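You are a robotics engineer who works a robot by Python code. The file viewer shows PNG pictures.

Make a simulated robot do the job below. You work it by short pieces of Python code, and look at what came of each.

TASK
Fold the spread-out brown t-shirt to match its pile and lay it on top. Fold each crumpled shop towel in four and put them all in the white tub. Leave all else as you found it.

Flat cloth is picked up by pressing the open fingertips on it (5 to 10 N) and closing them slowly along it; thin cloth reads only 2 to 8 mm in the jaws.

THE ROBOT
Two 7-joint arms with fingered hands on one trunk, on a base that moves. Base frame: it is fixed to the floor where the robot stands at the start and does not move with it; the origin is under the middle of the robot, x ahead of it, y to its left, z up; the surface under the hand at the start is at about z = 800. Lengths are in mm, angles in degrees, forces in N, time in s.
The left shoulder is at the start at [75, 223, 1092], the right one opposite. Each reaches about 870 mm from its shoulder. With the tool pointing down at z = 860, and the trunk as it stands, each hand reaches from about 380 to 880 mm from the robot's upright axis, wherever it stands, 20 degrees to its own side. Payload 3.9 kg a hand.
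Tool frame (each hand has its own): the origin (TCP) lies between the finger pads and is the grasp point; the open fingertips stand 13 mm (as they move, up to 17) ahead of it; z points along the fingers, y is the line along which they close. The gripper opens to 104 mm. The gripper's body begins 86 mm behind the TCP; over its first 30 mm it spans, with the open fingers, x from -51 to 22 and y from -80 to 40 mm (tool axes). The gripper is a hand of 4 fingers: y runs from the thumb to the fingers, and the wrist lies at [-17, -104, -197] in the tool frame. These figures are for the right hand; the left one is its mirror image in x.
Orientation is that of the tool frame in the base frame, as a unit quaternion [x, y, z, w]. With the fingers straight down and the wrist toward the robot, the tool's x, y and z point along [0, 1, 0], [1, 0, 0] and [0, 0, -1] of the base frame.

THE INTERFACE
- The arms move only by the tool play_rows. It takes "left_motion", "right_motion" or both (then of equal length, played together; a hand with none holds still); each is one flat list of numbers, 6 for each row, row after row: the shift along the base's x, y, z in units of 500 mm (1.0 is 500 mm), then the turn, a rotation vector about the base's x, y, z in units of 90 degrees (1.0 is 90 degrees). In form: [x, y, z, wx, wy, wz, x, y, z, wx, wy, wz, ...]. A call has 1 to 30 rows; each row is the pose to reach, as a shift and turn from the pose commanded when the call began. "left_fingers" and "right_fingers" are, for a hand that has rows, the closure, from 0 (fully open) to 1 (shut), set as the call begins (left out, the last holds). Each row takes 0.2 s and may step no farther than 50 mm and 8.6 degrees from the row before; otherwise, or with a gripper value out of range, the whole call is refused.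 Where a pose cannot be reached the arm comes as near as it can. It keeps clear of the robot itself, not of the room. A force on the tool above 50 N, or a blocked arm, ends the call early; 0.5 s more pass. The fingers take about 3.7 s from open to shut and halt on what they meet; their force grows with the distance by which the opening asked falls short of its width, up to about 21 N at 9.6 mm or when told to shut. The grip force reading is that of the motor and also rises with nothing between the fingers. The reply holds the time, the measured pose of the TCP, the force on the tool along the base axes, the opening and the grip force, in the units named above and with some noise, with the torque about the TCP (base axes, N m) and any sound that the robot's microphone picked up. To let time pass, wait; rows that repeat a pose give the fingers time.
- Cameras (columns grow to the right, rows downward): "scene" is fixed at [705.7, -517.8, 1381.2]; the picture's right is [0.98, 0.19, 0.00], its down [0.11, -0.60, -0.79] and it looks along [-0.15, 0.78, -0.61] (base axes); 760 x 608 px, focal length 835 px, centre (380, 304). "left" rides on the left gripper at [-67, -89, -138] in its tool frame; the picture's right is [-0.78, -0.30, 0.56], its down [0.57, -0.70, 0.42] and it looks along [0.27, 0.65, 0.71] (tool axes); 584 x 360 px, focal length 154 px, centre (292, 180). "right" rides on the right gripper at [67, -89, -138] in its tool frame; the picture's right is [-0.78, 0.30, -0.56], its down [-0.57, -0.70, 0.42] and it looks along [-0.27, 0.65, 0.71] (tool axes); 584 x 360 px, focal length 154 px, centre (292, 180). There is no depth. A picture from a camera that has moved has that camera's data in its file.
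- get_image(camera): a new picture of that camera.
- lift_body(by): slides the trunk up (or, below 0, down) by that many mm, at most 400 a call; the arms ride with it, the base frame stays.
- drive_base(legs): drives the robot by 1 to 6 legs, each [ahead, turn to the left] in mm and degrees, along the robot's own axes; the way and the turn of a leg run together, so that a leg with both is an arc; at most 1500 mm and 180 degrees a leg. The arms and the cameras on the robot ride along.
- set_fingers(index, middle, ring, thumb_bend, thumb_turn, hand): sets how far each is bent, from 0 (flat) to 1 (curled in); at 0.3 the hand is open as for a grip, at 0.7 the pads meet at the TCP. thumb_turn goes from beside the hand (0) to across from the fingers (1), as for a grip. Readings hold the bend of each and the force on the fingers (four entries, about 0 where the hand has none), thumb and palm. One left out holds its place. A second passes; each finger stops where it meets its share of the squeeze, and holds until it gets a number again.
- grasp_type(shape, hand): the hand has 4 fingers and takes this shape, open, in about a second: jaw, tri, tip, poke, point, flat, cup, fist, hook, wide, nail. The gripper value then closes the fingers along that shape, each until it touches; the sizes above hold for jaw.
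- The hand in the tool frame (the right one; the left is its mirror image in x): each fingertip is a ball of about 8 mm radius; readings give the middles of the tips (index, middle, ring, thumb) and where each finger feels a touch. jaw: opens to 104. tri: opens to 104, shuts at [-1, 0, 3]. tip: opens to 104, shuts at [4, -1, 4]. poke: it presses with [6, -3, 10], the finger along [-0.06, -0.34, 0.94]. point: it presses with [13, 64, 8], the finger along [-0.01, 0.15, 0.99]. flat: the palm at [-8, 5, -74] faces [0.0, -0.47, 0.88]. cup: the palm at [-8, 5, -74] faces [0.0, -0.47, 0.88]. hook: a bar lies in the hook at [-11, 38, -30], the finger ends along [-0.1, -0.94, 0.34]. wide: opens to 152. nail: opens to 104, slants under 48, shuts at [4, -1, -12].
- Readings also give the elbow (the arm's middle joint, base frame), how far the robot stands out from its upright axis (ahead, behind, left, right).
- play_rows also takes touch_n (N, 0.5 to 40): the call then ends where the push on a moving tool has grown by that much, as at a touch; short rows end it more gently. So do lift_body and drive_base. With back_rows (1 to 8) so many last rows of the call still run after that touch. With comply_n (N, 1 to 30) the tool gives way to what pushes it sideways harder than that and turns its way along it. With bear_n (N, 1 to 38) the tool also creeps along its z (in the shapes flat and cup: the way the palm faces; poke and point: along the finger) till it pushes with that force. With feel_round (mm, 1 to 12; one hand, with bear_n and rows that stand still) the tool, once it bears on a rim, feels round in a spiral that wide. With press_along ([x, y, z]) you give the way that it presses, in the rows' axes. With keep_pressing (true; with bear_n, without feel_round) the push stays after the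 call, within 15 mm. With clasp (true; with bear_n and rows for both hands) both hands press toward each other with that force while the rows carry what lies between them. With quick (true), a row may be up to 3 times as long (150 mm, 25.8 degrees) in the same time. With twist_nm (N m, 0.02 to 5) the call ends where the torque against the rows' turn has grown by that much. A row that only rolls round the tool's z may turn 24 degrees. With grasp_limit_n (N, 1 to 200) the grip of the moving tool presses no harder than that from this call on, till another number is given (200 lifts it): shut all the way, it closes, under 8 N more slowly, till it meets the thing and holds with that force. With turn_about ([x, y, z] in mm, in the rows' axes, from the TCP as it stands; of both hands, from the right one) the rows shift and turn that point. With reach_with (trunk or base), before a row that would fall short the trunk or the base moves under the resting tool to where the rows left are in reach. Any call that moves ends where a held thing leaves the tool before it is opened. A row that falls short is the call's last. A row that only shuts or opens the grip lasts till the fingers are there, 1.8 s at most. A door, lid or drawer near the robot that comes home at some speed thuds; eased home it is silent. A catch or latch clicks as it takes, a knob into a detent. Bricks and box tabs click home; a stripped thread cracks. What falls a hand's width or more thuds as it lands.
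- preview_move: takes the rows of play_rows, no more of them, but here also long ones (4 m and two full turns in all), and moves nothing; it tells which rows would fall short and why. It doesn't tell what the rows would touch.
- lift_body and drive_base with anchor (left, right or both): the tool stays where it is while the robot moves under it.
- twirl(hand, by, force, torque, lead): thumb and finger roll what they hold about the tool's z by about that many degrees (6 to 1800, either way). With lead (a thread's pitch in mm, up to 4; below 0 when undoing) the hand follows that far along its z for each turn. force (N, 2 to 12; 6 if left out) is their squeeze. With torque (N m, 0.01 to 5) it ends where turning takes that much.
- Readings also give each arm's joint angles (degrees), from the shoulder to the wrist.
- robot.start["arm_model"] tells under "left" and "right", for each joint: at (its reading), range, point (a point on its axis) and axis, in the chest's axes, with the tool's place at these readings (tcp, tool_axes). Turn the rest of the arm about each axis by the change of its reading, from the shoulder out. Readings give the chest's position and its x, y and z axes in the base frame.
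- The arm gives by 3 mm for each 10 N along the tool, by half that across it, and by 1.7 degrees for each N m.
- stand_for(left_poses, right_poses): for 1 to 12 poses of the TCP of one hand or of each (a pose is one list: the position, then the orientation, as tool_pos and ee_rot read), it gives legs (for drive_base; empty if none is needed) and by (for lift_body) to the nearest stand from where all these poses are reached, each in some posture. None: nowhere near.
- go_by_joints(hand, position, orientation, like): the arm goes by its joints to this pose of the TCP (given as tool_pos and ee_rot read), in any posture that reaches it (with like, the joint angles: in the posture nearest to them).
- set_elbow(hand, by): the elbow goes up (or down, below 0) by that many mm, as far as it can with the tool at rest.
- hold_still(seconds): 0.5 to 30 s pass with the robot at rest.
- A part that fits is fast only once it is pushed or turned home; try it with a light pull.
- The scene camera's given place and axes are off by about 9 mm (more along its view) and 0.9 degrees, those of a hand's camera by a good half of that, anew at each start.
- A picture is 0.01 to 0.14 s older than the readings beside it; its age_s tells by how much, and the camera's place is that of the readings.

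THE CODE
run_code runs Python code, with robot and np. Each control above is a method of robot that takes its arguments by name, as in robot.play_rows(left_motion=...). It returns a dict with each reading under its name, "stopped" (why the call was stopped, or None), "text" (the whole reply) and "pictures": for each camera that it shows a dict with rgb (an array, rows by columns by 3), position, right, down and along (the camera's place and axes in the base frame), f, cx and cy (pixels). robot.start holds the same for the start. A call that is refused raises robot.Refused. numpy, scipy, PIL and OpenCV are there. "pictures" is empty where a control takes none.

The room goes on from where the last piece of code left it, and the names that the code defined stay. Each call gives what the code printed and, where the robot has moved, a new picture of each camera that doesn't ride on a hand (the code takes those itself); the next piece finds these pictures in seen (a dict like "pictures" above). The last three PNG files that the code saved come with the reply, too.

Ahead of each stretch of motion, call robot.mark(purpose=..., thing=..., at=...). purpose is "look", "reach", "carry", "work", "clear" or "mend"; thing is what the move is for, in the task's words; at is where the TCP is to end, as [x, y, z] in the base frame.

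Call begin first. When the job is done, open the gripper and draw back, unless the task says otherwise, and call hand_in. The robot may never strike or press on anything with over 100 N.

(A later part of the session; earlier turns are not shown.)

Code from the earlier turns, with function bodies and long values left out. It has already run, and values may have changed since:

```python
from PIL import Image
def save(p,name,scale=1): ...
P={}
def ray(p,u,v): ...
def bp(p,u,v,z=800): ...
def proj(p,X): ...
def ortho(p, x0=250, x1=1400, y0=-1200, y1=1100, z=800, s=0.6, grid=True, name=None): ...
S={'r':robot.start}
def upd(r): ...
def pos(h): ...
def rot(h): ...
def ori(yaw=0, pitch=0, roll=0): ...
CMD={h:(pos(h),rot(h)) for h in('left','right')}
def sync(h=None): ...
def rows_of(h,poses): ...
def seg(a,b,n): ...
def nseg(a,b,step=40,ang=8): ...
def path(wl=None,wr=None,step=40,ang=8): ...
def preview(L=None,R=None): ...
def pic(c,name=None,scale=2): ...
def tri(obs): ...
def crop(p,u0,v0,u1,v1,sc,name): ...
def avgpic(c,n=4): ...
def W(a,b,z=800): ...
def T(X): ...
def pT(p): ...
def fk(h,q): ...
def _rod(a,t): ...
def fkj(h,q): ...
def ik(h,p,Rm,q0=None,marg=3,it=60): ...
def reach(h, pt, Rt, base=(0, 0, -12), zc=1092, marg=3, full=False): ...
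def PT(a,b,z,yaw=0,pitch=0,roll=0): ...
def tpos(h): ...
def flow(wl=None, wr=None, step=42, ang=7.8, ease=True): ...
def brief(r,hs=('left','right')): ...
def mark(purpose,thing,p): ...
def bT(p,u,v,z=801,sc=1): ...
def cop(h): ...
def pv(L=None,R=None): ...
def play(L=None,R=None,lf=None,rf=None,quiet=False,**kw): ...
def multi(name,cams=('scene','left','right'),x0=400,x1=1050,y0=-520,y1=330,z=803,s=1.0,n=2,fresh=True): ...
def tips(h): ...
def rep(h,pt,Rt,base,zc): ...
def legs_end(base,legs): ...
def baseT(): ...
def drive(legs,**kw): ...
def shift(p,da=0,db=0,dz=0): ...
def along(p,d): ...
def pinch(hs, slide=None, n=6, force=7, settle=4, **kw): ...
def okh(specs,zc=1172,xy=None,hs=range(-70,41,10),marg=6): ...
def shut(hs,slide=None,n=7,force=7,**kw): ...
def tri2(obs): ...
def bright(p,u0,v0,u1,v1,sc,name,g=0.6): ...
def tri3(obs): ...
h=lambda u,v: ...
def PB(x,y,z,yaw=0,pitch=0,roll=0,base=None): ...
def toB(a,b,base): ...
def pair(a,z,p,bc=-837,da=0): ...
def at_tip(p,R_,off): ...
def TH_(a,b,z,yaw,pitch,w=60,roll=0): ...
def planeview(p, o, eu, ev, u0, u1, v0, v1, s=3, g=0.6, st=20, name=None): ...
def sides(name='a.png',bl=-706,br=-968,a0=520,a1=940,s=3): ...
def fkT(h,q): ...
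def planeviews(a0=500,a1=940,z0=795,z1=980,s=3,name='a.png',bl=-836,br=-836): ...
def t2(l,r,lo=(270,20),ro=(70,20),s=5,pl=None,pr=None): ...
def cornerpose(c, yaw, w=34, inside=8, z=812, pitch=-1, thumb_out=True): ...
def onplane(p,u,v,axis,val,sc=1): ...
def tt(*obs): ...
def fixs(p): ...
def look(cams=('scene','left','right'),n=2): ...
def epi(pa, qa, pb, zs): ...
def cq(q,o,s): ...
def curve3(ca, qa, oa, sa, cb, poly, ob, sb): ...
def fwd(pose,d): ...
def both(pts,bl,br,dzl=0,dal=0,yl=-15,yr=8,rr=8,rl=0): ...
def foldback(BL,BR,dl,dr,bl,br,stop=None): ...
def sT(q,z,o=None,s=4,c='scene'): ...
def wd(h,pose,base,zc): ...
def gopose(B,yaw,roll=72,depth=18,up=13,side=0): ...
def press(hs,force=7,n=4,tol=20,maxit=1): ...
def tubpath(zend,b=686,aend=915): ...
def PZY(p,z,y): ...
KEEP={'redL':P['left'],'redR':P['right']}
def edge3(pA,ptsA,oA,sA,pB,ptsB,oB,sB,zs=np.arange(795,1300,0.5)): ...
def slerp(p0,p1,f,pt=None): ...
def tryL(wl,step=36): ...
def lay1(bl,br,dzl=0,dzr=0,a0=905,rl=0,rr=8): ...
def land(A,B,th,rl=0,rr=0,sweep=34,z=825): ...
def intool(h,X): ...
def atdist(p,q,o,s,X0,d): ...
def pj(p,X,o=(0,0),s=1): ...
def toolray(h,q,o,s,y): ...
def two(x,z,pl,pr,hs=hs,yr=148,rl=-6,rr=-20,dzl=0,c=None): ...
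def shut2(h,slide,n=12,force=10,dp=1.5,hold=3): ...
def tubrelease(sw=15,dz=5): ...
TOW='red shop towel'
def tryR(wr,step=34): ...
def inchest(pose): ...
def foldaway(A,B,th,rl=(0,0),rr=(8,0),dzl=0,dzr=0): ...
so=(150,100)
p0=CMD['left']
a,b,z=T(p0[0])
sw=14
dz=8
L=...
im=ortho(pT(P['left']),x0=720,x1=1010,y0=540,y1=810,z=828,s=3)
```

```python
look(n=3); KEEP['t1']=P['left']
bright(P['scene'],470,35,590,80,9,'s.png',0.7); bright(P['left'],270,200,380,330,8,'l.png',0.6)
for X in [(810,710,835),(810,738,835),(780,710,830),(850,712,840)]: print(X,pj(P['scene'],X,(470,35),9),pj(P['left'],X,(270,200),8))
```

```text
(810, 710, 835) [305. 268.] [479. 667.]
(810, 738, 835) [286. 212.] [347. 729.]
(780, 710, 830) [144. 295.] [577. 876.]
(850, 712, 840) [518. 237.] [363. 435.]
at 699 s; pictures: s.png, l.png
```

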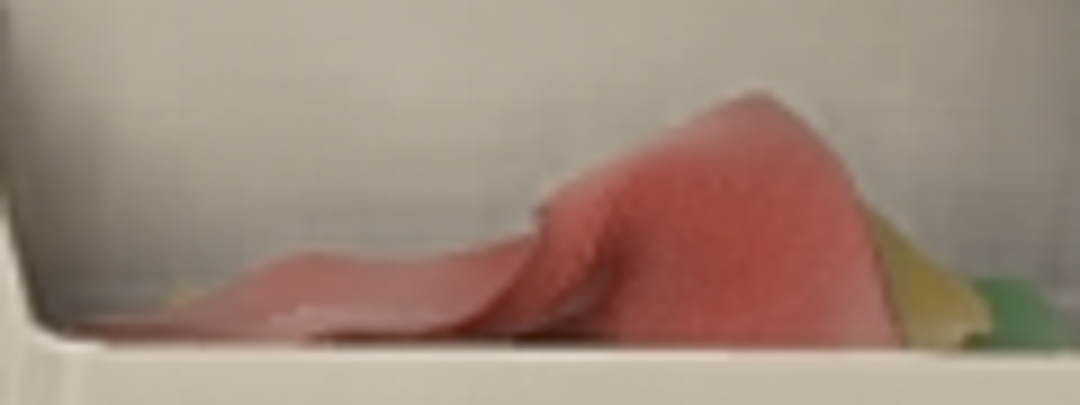

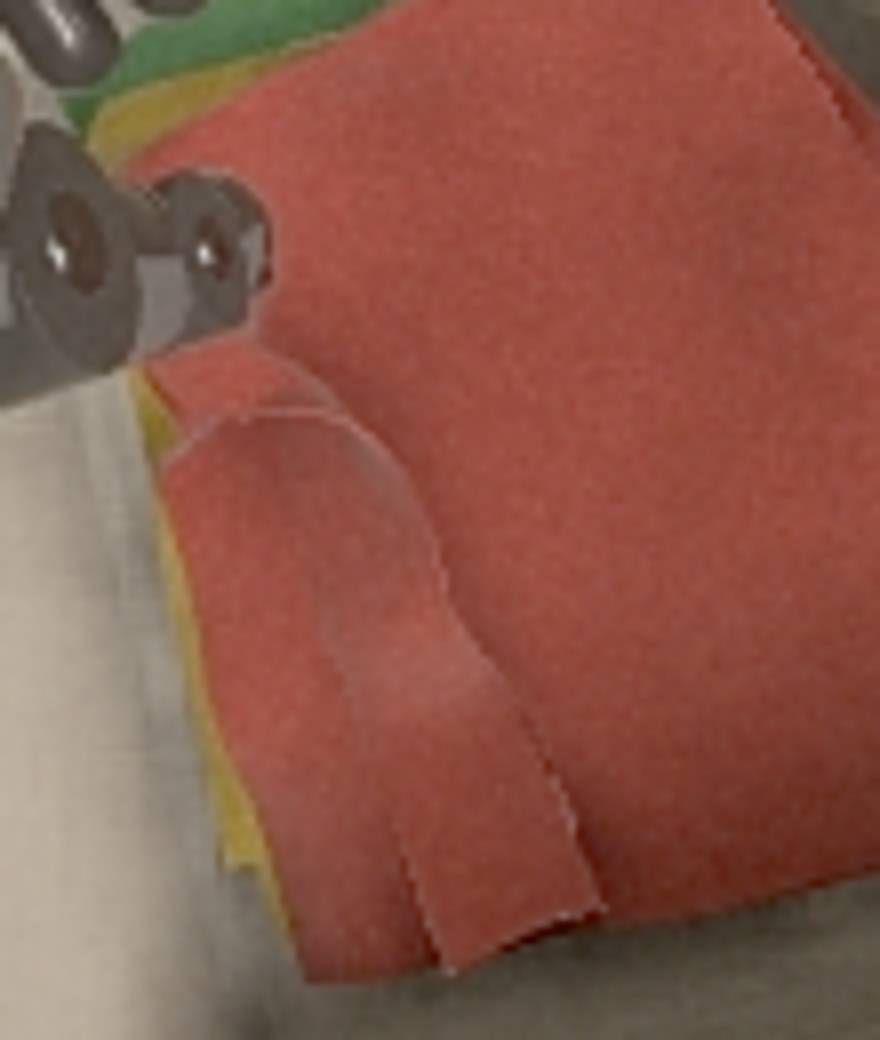

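```python
edge3(P['left'],[(170,465),(240,415),(335,412),(400,465),(440,570),(490,660),(560,790),(603,908)],(270,200),8,P['scene'],[(540,208),(545,250),(490,315),(430,335),(320,335),(200,345),(80,345)],(470,35),9)
edge3(P['left'],[(330,620),(360,710),(400,830),(450,970)],(270,200),8,P['scene'],[(530,235),(400,260),(310,252),(250,275),(170,315),(80,325)],(470,35),9)
print(atdist.__name__, [sT((765,92),z,(470,35),9) for z in (845,855,865)])
```

```text
(170, 465) [869. 769. 815.] 1.5
(240, 415) [865. 737. 837.] 3.8
(335, 412) [857. 718. 835.] 0.3
(400, 465) [846. 714. 823.] 0.1
(440, 570) [827. 716. 819.] 0.1
(490, 660) [811. 713. 820.] 0.1
(560, 790) [790. 711. 820.] 0.1
(603, 908) [775. 712. 819.] 0.1
(330, 620) [827. 739. 825.] 0.1
(360, 710) [812. 739. 825.] 0.0
(400, 830) [794. 745. 814.] 0.1
(450, 970) [774. 748. 809.] 0.0
atdist [array([907., 771., 845.]), array([901., 745., 855.]), array([895., 718., 865.])]
at 699 s; pictures: none, as the robot has not moved
```

```python
def thumbat(X,yaw,pitch,roll,tp=(0,-43.5,3)):
    p,R_=PT(*X,yaw,pitch,roll); return (p-R_.apply(tp),R_)
ori_=(-35,20,8)
path=[thumbat(X,*ori_) for X in [(858,692,870),(858,692,833),(856,700,827),(850,722,827),(832,737,826),(805,745,826),(800,745,850)]]
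print([np.round(T(p[0])) for p in path])
L,_=flow(path[:2],None,step=20)
Lall,_=flow(path,None,step=20)
if pv(Lall,None):
    mark('mend',TOW,L[-1]); play(L+[L[-1]],None,lf=0.33)
look(('scene','left'))
print(tips('left'),S['r']['left_fingertips'])
bright(P['scene'],450,0,640,90,6,'s.png',0.7); bright(P['left'],150,100,584,360,2.7,'l.png',0.7)
```

```text
[array([889., 667., 888.]), array([889., 667., 851.]), array([887., 675., 845.]), array([881., 697., 845.]), array([863., 712., 844.]), array([836., 720., 844.]), array([831., 720., 868.])]
every row is in reach
t=701.3 stopped=None
  left: T=[888.6 667.6 849.2] F=[0.2, -0.1, -0.2] w=68.1 gf=0.1 ff=[0.0, 0.0, 0.1, 0.1, 0.0, 0.0] elbowT=[ 442.  676. 1145.]
[[915. 633. 859.]
 [927. 652. 861.]
 [939. 670. 869.]
 [856. 693. 832.]] [[-11.5, 42.5, 3.7], [11.0, 41.4, 4.2], [33.3, 42.4, -0.4], [-0.2, -44.7, 2.5]]
at 701 s; pictures: scene, s.png, l.png
```

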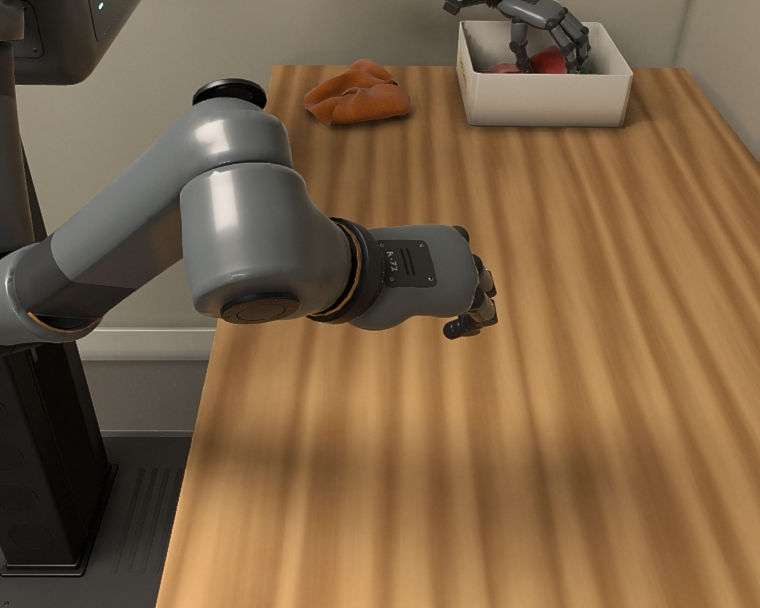

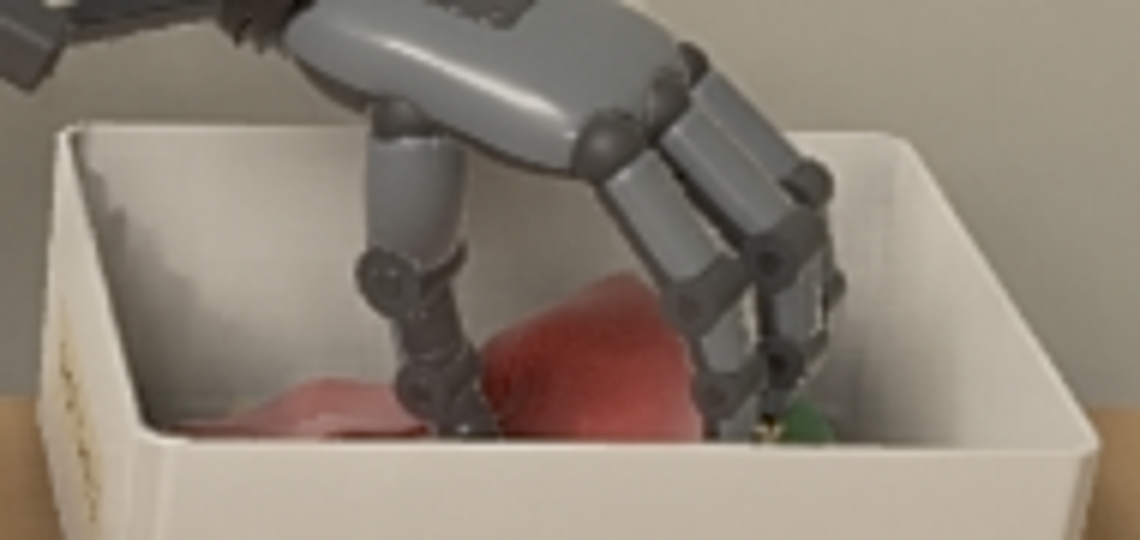

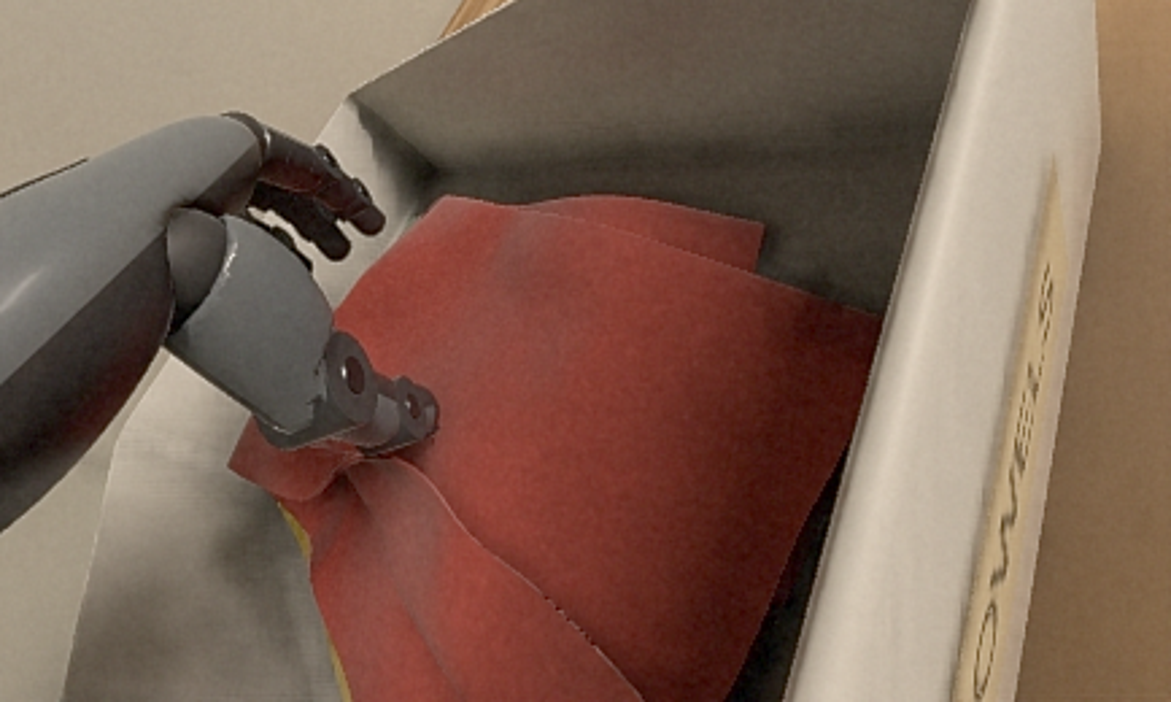

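```python
print(np.round(T(P['left']['position'])))
edge3(KEEP['t1'],[(240,415),(335,412),(400,465),(440,570),(490,660),(560,790)],(270,200),8,P['left'],[(255,485),(290,502),(320,492),(350,465),(390,457),(420,470),(470,535),(550,600),(640,697)],(150,100),2.7)
print(tt((KEEP['t1'],(735,445),(150,100),2.7),('left',(763,225),(150,100),2.7)))
print(tt((KEEP['t1'],(545,230),(150,100),2.7),('left',(443,197),(150,100),2.7)))
bright(P['left'],225,210,365,330,8,'l.png',0.6)
```

```text
[735. 677. 938.]
(240, 415) [862. 732. 847.] 0.1
(335, 412) [856. 715. 840.] 0.2
(400, 465) [843. 708. 837.] 0.1
(440, 570) [823. 702. 853.] 0.1
(490, 660) [810. 710. 828.] 0.2
(560, 790) [790. 709. 826.] 0.2
(array([789., 598., 811.]), [[-0.1, -0.0], [0.1, -0.1]])
(array([915., 606., 833.]), [[1.7, -0.1], [-1.5, 1.1]])
at 701 s; pictures: l.png
```

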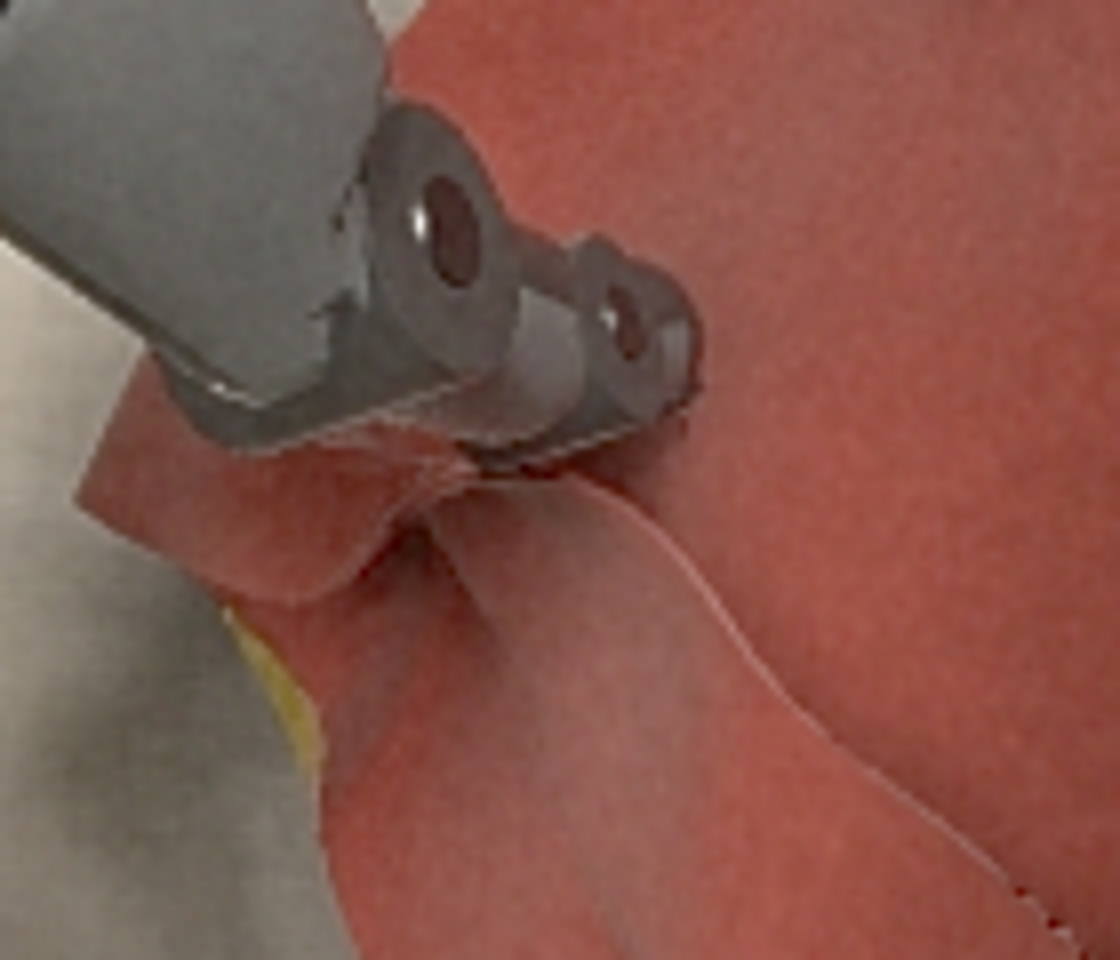

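```python
tp=(-0.2,-44.7,2.5)
path=[thumbat(X,*ori_,tp=tp) for X in [(855,706,831),(851,722,831),(834,736,831),(808,744,830),(800,746,836),(803,742,862)]]
path.append(thumbat((812,725,900),-25,12,4,tp=tp))
L,_=flow(path,None,step=12)
if pv(L,None):
    mark('mend',TOW,L[-1]); play(L,None)
look(('scene','left'))
bright(P['scene'],450,0,640,90,6,'s.png',0.7); bright(P['left'],150,100,584,360,2.7,'l.png',0.7)
im=ortho(pT(P['left']),x0=720,x1=1010,y0=540,y1=810,z=826,s=3); Image.fromarray((255*(im/255.)**0.7).astype(np.uint8)).save('o.png')
```

```text
every row is in reach
t=704.6 stopped=None
  left: T=[850.1 706.7 911. ] F=[0.4, -0.3, -0.1] w=68.1 gf=0.0 ff=[0.0, 0.0, 0.1, 0.0, 0.0, 0.0] elbowT=[ 403.  714. 1221.]
at 705 s; pictures: scene, s.png, l.png, o.png
```

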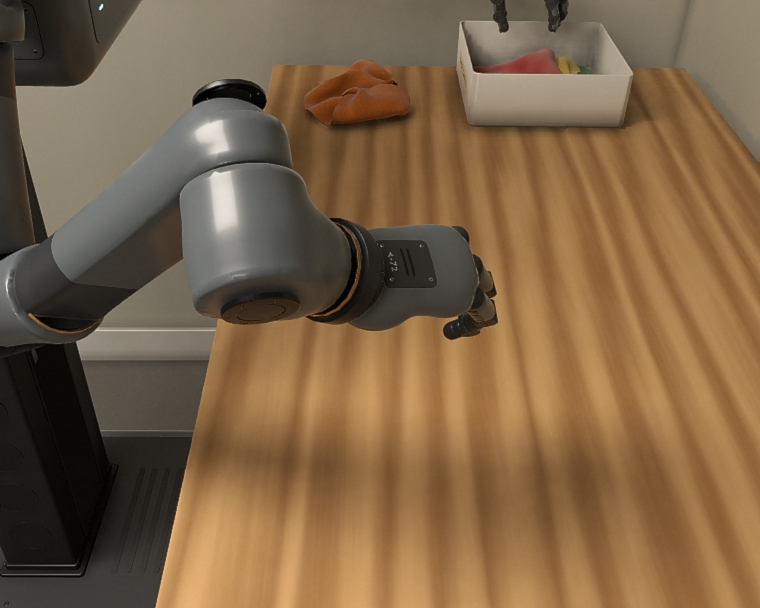

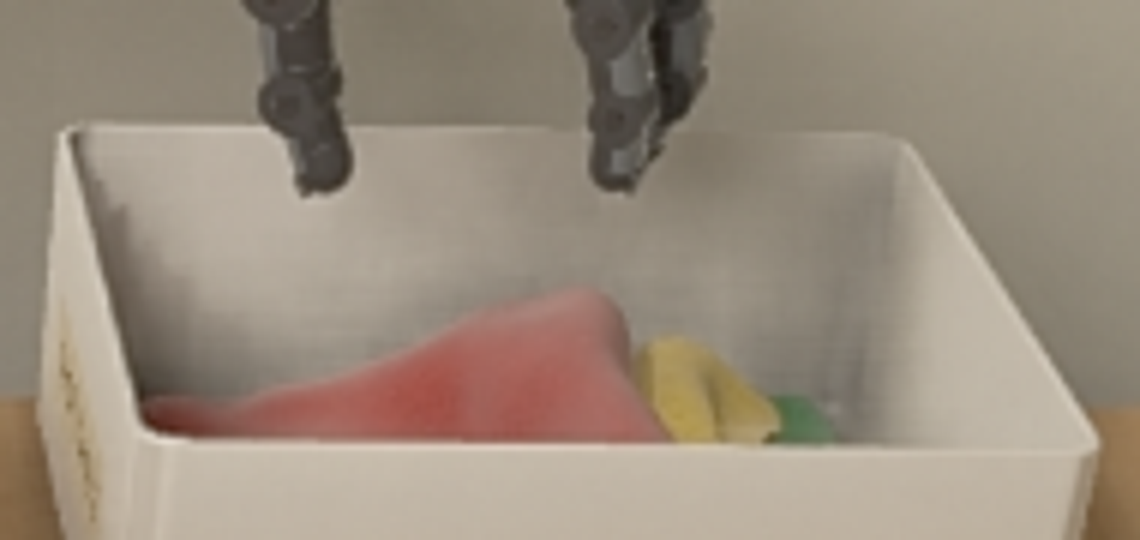

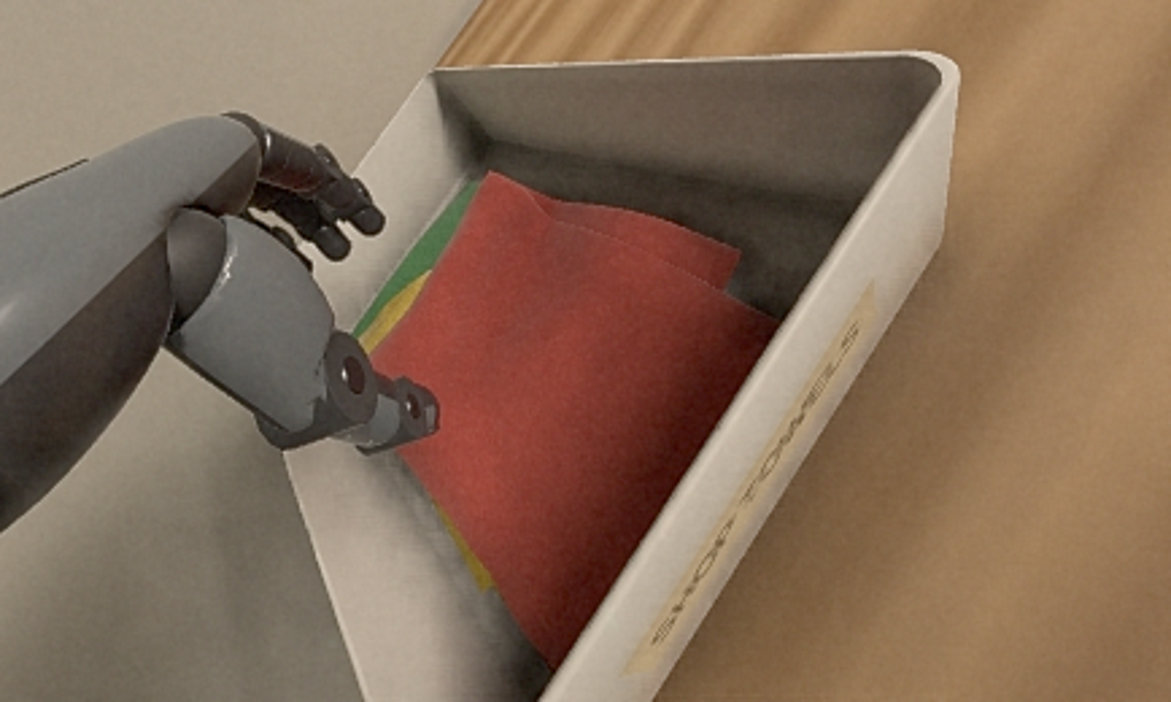

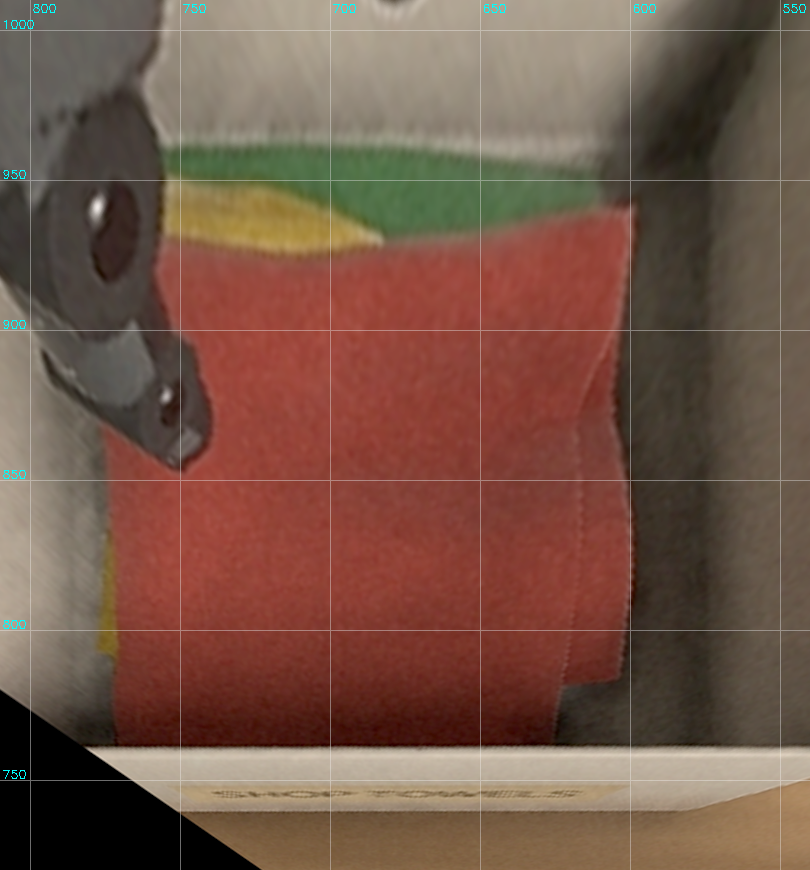

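```python
KEEP['t2']=P['left']
wl=[PT(852,700,950,-15,0,0),PT(835,690,975,-8,-15,0)]
L,_=flow(wl,None,step=25)
if pv(L,None):
    mark('clear',TOW,L[-1]); play(L,None)
look(('scene','left'))
save(P['left'],'s.png',2); bright(P['left'],230,100,430,300,5,'l.png',0.7)
im=ortho(pT(P['left']),x0=720,x1=1010,y0=540,y1=810,z=822,s=3); Image.fromarray((255*(im/255.)**0.7).astype(np.uint8)).save('o.png')
```

```text
every row is in reach
t=706.1 stopped=None
  left: T=[834.1 690.1 973.9] F=[0.4, 0.2, 0.0] w=68.1 gf=0.1 ff=[0.1, 0.1, 0.0, 0.0, 0.0, 0.0] elbowT=[ 441.  691. 1265.]
at 706 s; pictures: scene, s.png, l.png, o.png
```

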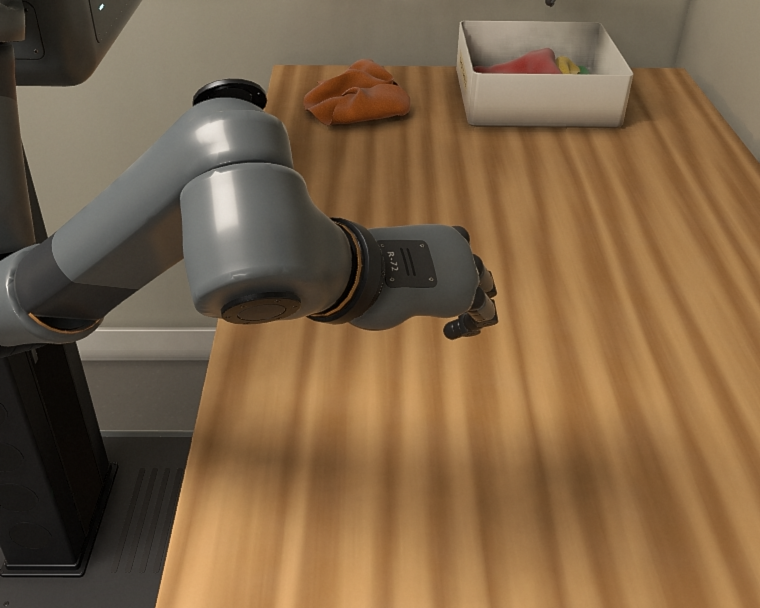

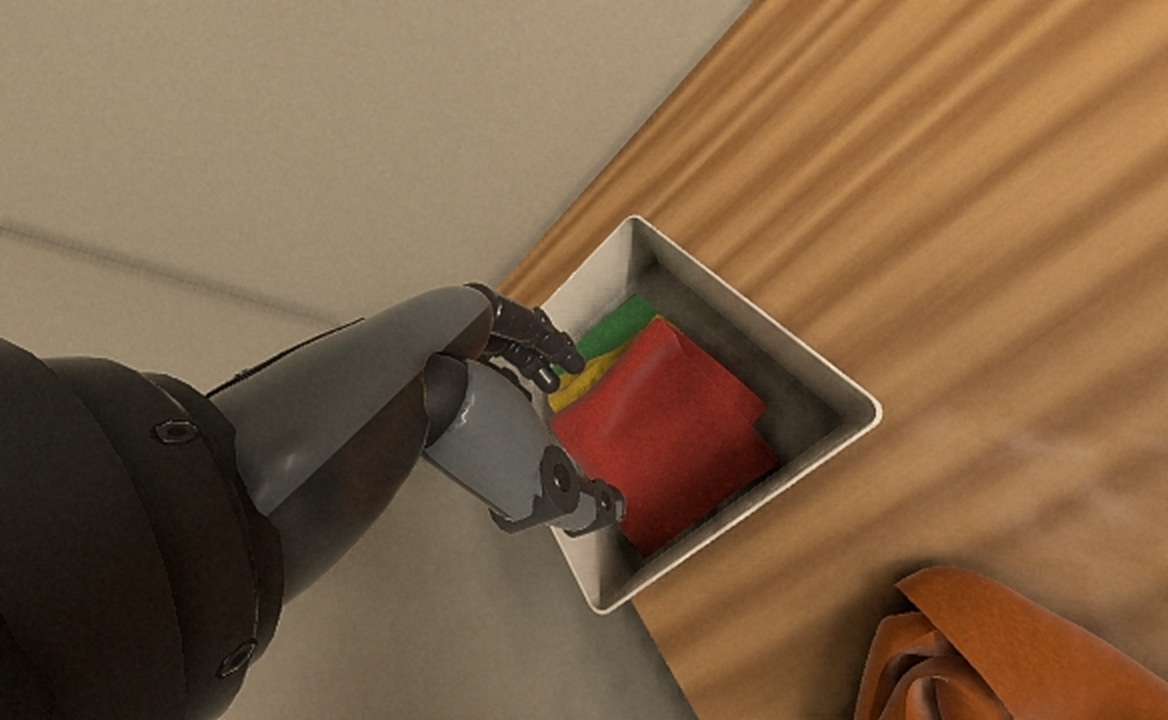

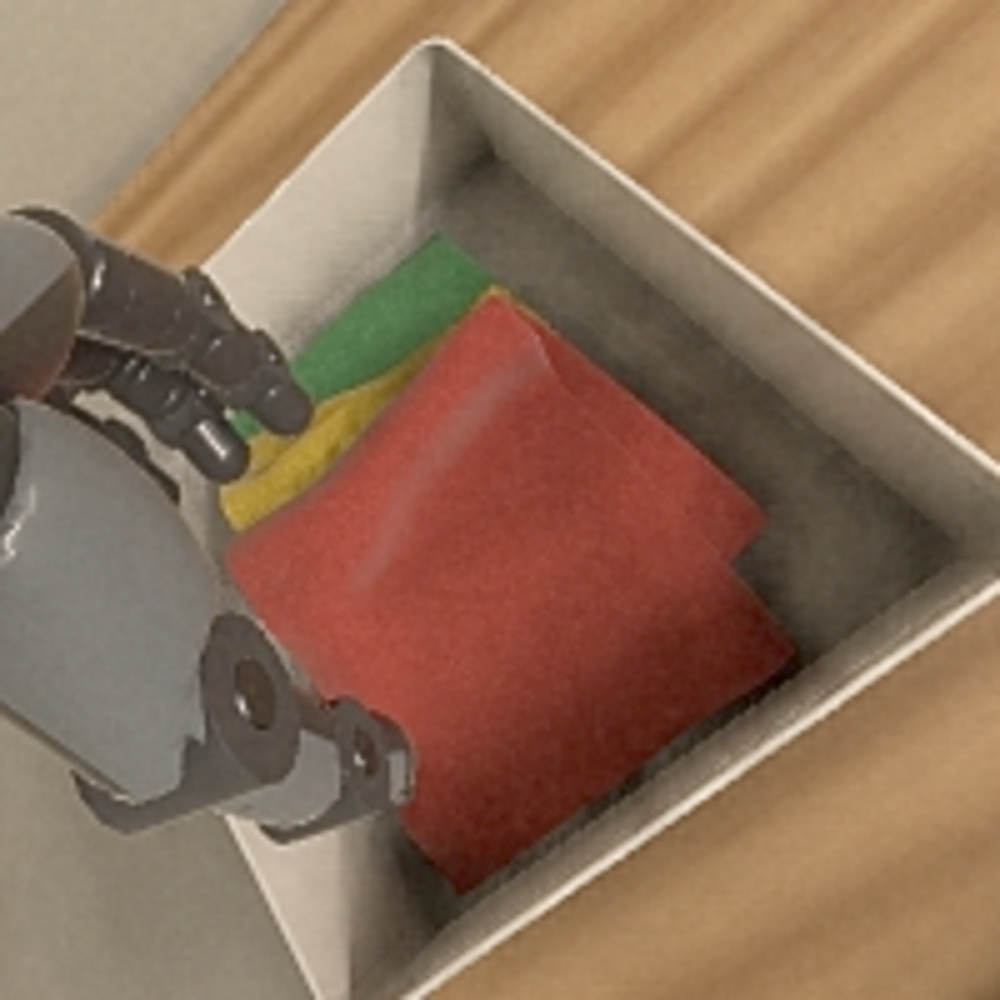

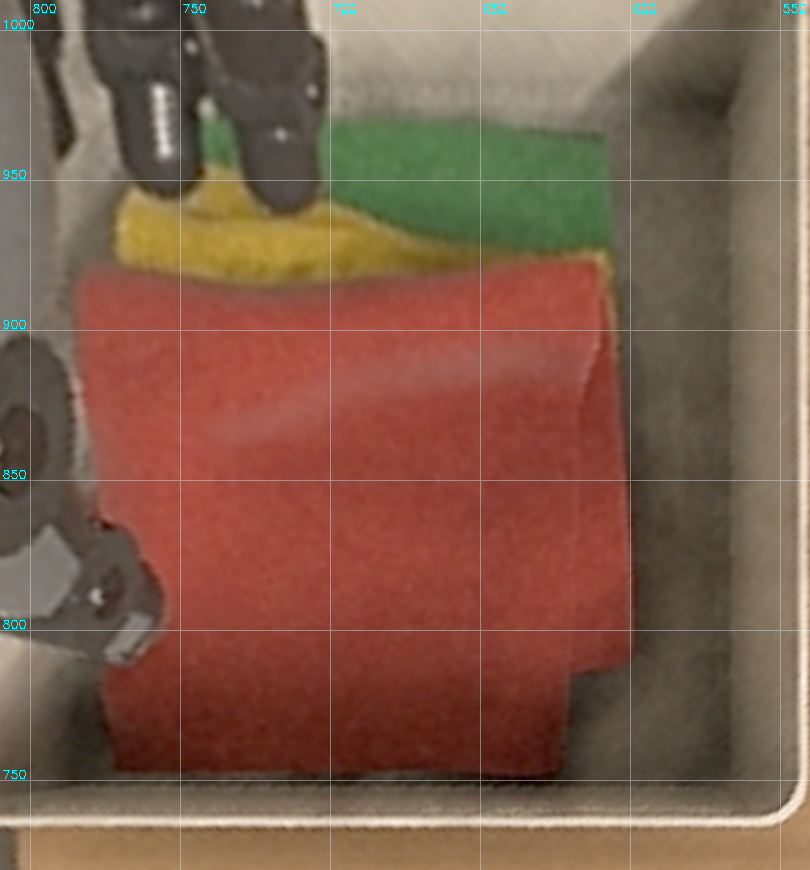

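```python
KEEP['t3']=P['left']
o3=(230,100)
edge3(KEEP['t2'],[(492,172),(520,190),(553,220),(600,237),(660,262),(725,292),(775,320)],(150,100),2.7,KEEP['t3'],[(497,293),(540,340),(563,390),(640,465),(733,567),(795,652)],o3,5)
print(tt((KEEP['t2'],(492,172),(150,100),2.7),(KEEP['t3'],(497,293),o3,5)))
print(tt((KEEP['t2'],(740,252),(150,100),2.7),(KEEP['t3'],(765,520),o3,5)))
print(tt((KEEP['t2'],(553,220),(150,100),2.7),(KEEP['t3'],(563,390),o3,5)))
print(tt(('scene',(590,288),(450,0),6),(KEEP['t3'],(228,552),o3,5)))
```

```text
(492, 172) [906. 612. 853.] 0.1
(520, 190) [892. 612. 839.] 0.0
(553, 220) [869. 619. 826.] 0.1
(600, 237) [840. 618. 825.] 0.0
(660, 262) [810. 619. 821.] 0.1
(725, 292) [784. 619. 816.] 0.0
(775, 320) [766. 622. 814.] 0.1
(array([907., 611., 852.]), [[-0.1, 0.0], [0.1, -0.0]])
(array([789., 600., 814.]), [[-0.8, 0.2], [0.5, 0.1]])
(array([869., 619., 826.]), [[-0.1, 0.0], [0.1, 0.0]])
(array([901., 768., 844.]), [[3.6, -1.5], [1.9, 2.4]])
at 706 s; pictures: none, as the robot has not moved
```

```python
ftp=(10.5,26,4.5)  # middle fingertip at about 36 mm opening
o_=(-12,-14,-4)
path=[thumbat((848,660,880),*o_,tp=ftp),thumbat((848,656,840),*o_,tp=ftp),thumbat((848,656,830),*o_,tp=ftp)]
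L,_=flow(path,None,step=18)
F0=np.array(S['r']['left_ft_force'])
if pv(L,None):
    mark('mend',TOW,L[-1]); play(L+[L[-1]]*2,None,lf=0.65)
look(('scene','left'))
print(tips('left'),S['r']['left_fingertips'],F0)
bright(P['scene'],450,0,640,90,6,'s.png',0.7); bright(P['left'],150,60,584,360,2.6,'l.png',0.7)
```

```text
every row is in reach
t=708.4 stopped=None
  left: T=[821.6 651.7 840.3] F=[0.2, 0.0, 0.2] w=37.2 gf=0.1 ff=[0.1, 0.1, 0.0, 0.0, 0.1, 0.0] elbowT=[ 458.  680. 1210.]
[[842. 638. 831.]
 [847. 657. 830.]
 [852. 678. 831.]
 [795. 658. 844.]] [[-9.0, 24.7, 3.7], [11.4, 25.8, 3.6], [32.2, 25.5, 1.2], [0.2, -27.6, 3.3]] [0.4 0.2 0. ]
at 708 s; pictures: scene, s.png, l.png
```

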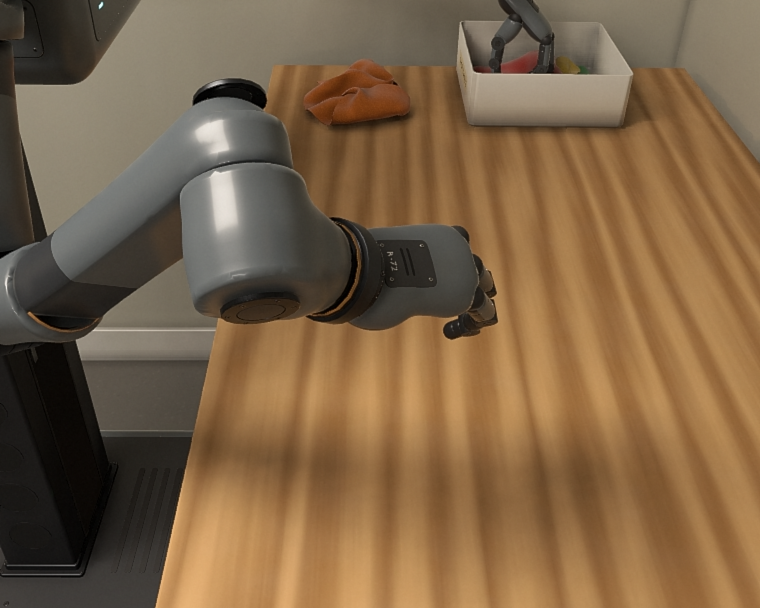

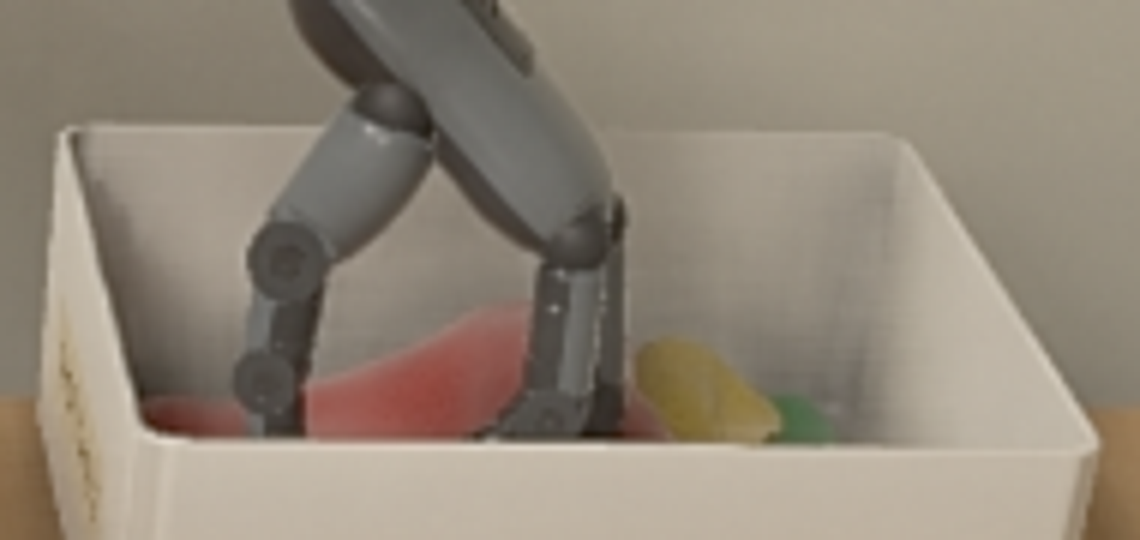

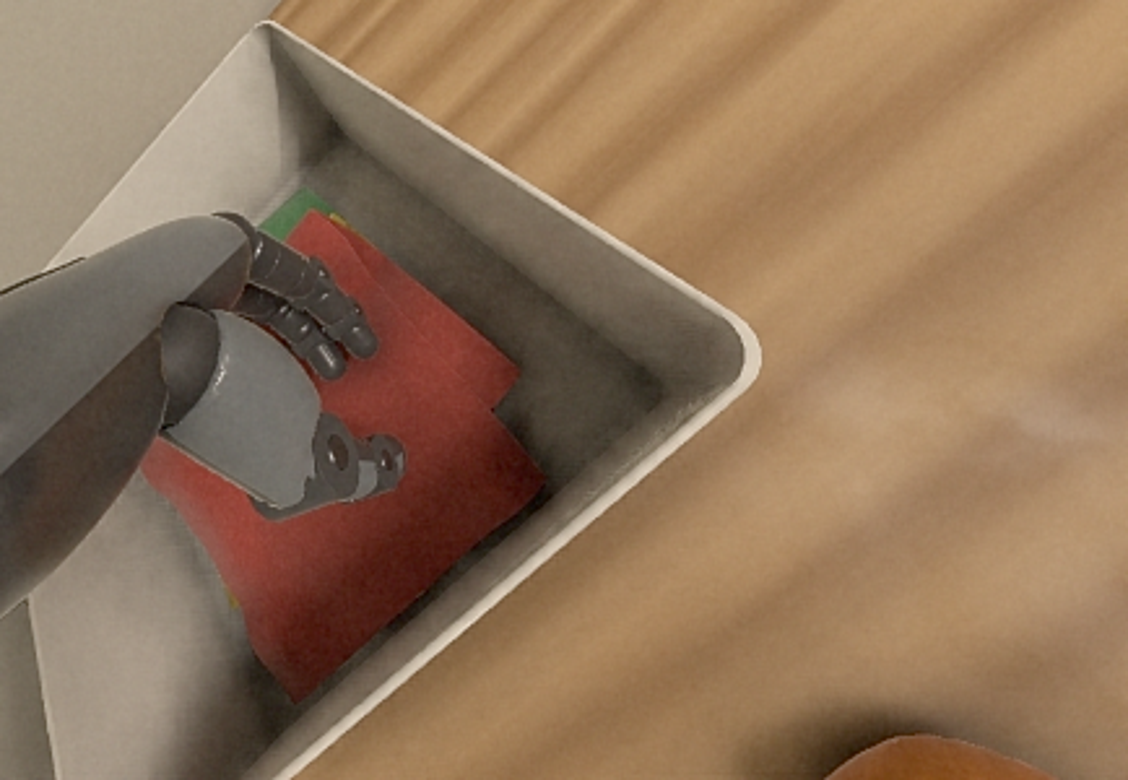

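```python
im0=ortho(pT(P['left']),x0=720,x1=1010,y0=540,y1=810,z=816,s=2)
p1=thumbat((872,648,829),-6,-14,-4,tp=ftp)
L=seg(CMD['left'],p1,5)+[p1]
mark('mend',TOW,p1); play(L,None)
look(('scene','left'))
bright(P['scene'],450,0,640,90,6,'s.png',0.7); bright(P['left'],150,60,584,360,2.6,'l.png',0.7)
im=np.hstack([im0,ortho(pT(P['left']),x0=720,x1=1010,y0=540,y1=810,z=816,s=2)]); Image.fromarray((255*(im/255.)**0.7).astype(np.uint8)).save('o.png')
```

```text
t=709.9 stopped=None
  left: T=[846.1 640.8 839.7] F=[-0.1, 0.0, 0.0] w=37.2 gf=0.1 ff=[0.0, 0.0, 0.0, 0.1, 0.1, 0.0] elbowT=[ 478.  663. 1207.]
at 710 s; pictures: scene, s.png, l.png, o.png
```

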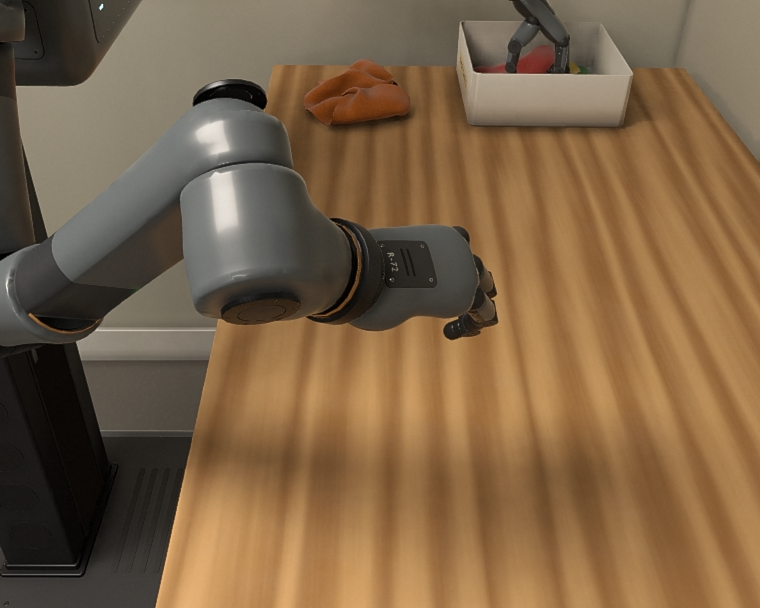

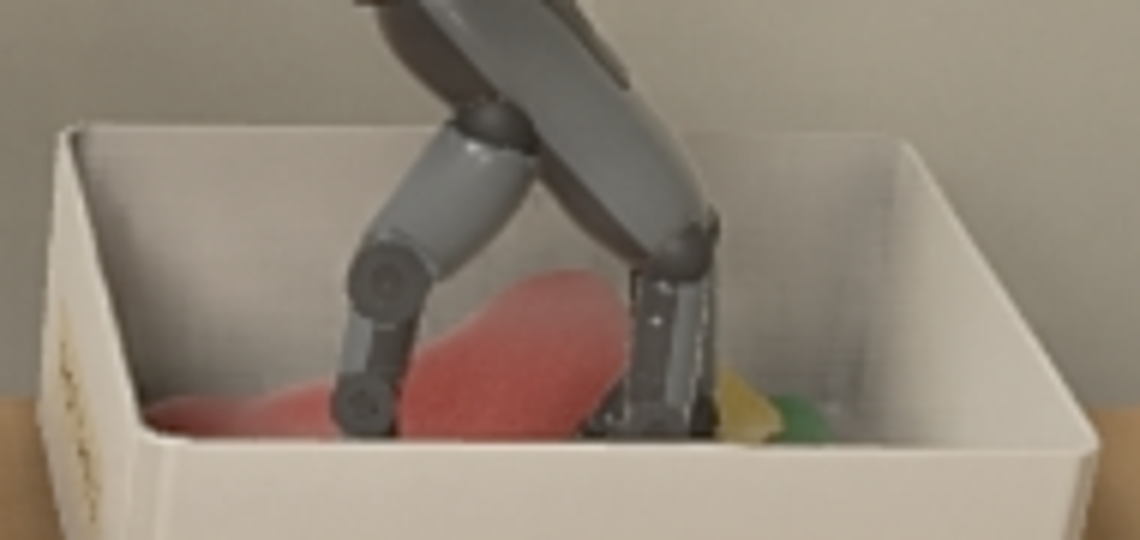

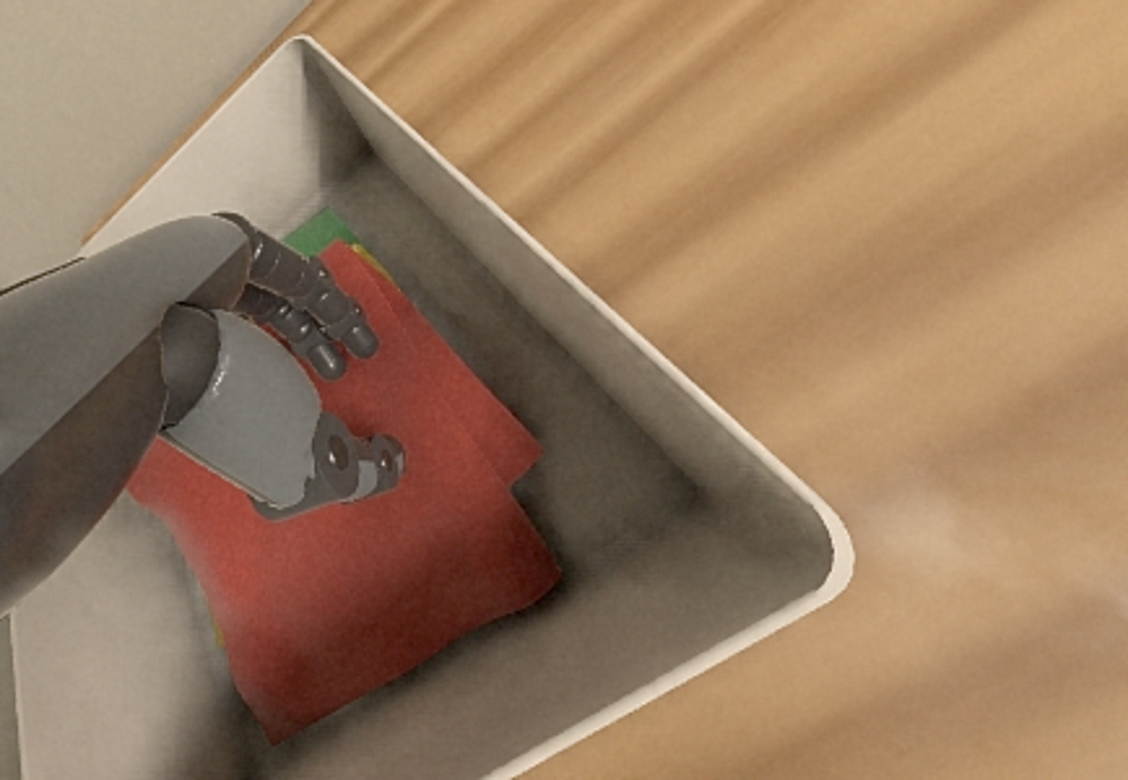

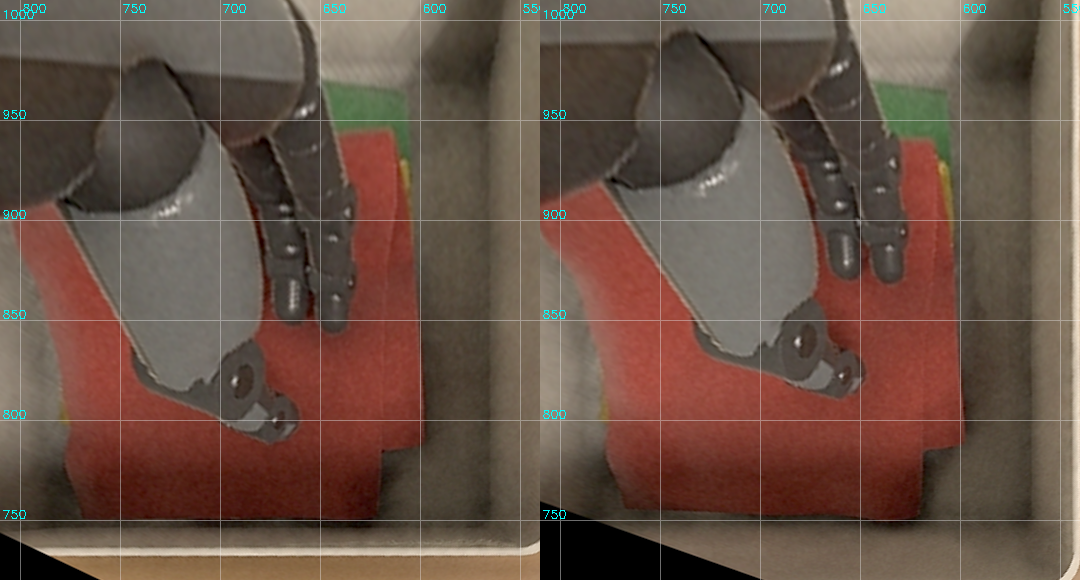

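```python
p1=thumbat((872,648,824),-6,-14,-3,tp=ftp); p2=thumbat((892,642,824),-2,-14,-3,tp=ftp)
L=seg(CMD['left'],p1,2)+seg(p1,p2,4)+[p2]*2
mark('mend',TOW,p2); play(L,None)
look(('scene','left'))
bright(P['scene'],450,0,640,90,6,'s.png',0.7); bright(P['left'],150,60,584,360,2.6,'l.png',0.7)
im=np.hstack([im0,ortho(pT(P['left']),x0=720,x1=1010,y0=540,y1=810,z=816,s=2)]); Image.fromarray((255*(im/255.)**0.7).astype(np.uint8)).save('o.png')
```

```text
t=711.6 stopped=None
  left: T=[866.8 633.3 834.9] F=[-0.2, -0.3, 0.2] w=37.2 gf=0.1 ff=[0.0, 0.0, 0.0, 0.1, 0.0, 0.0] elbowT=[ 494.  646. 1197.]
at 712 s; pictures: scene, s.png, l.png, o.png
```

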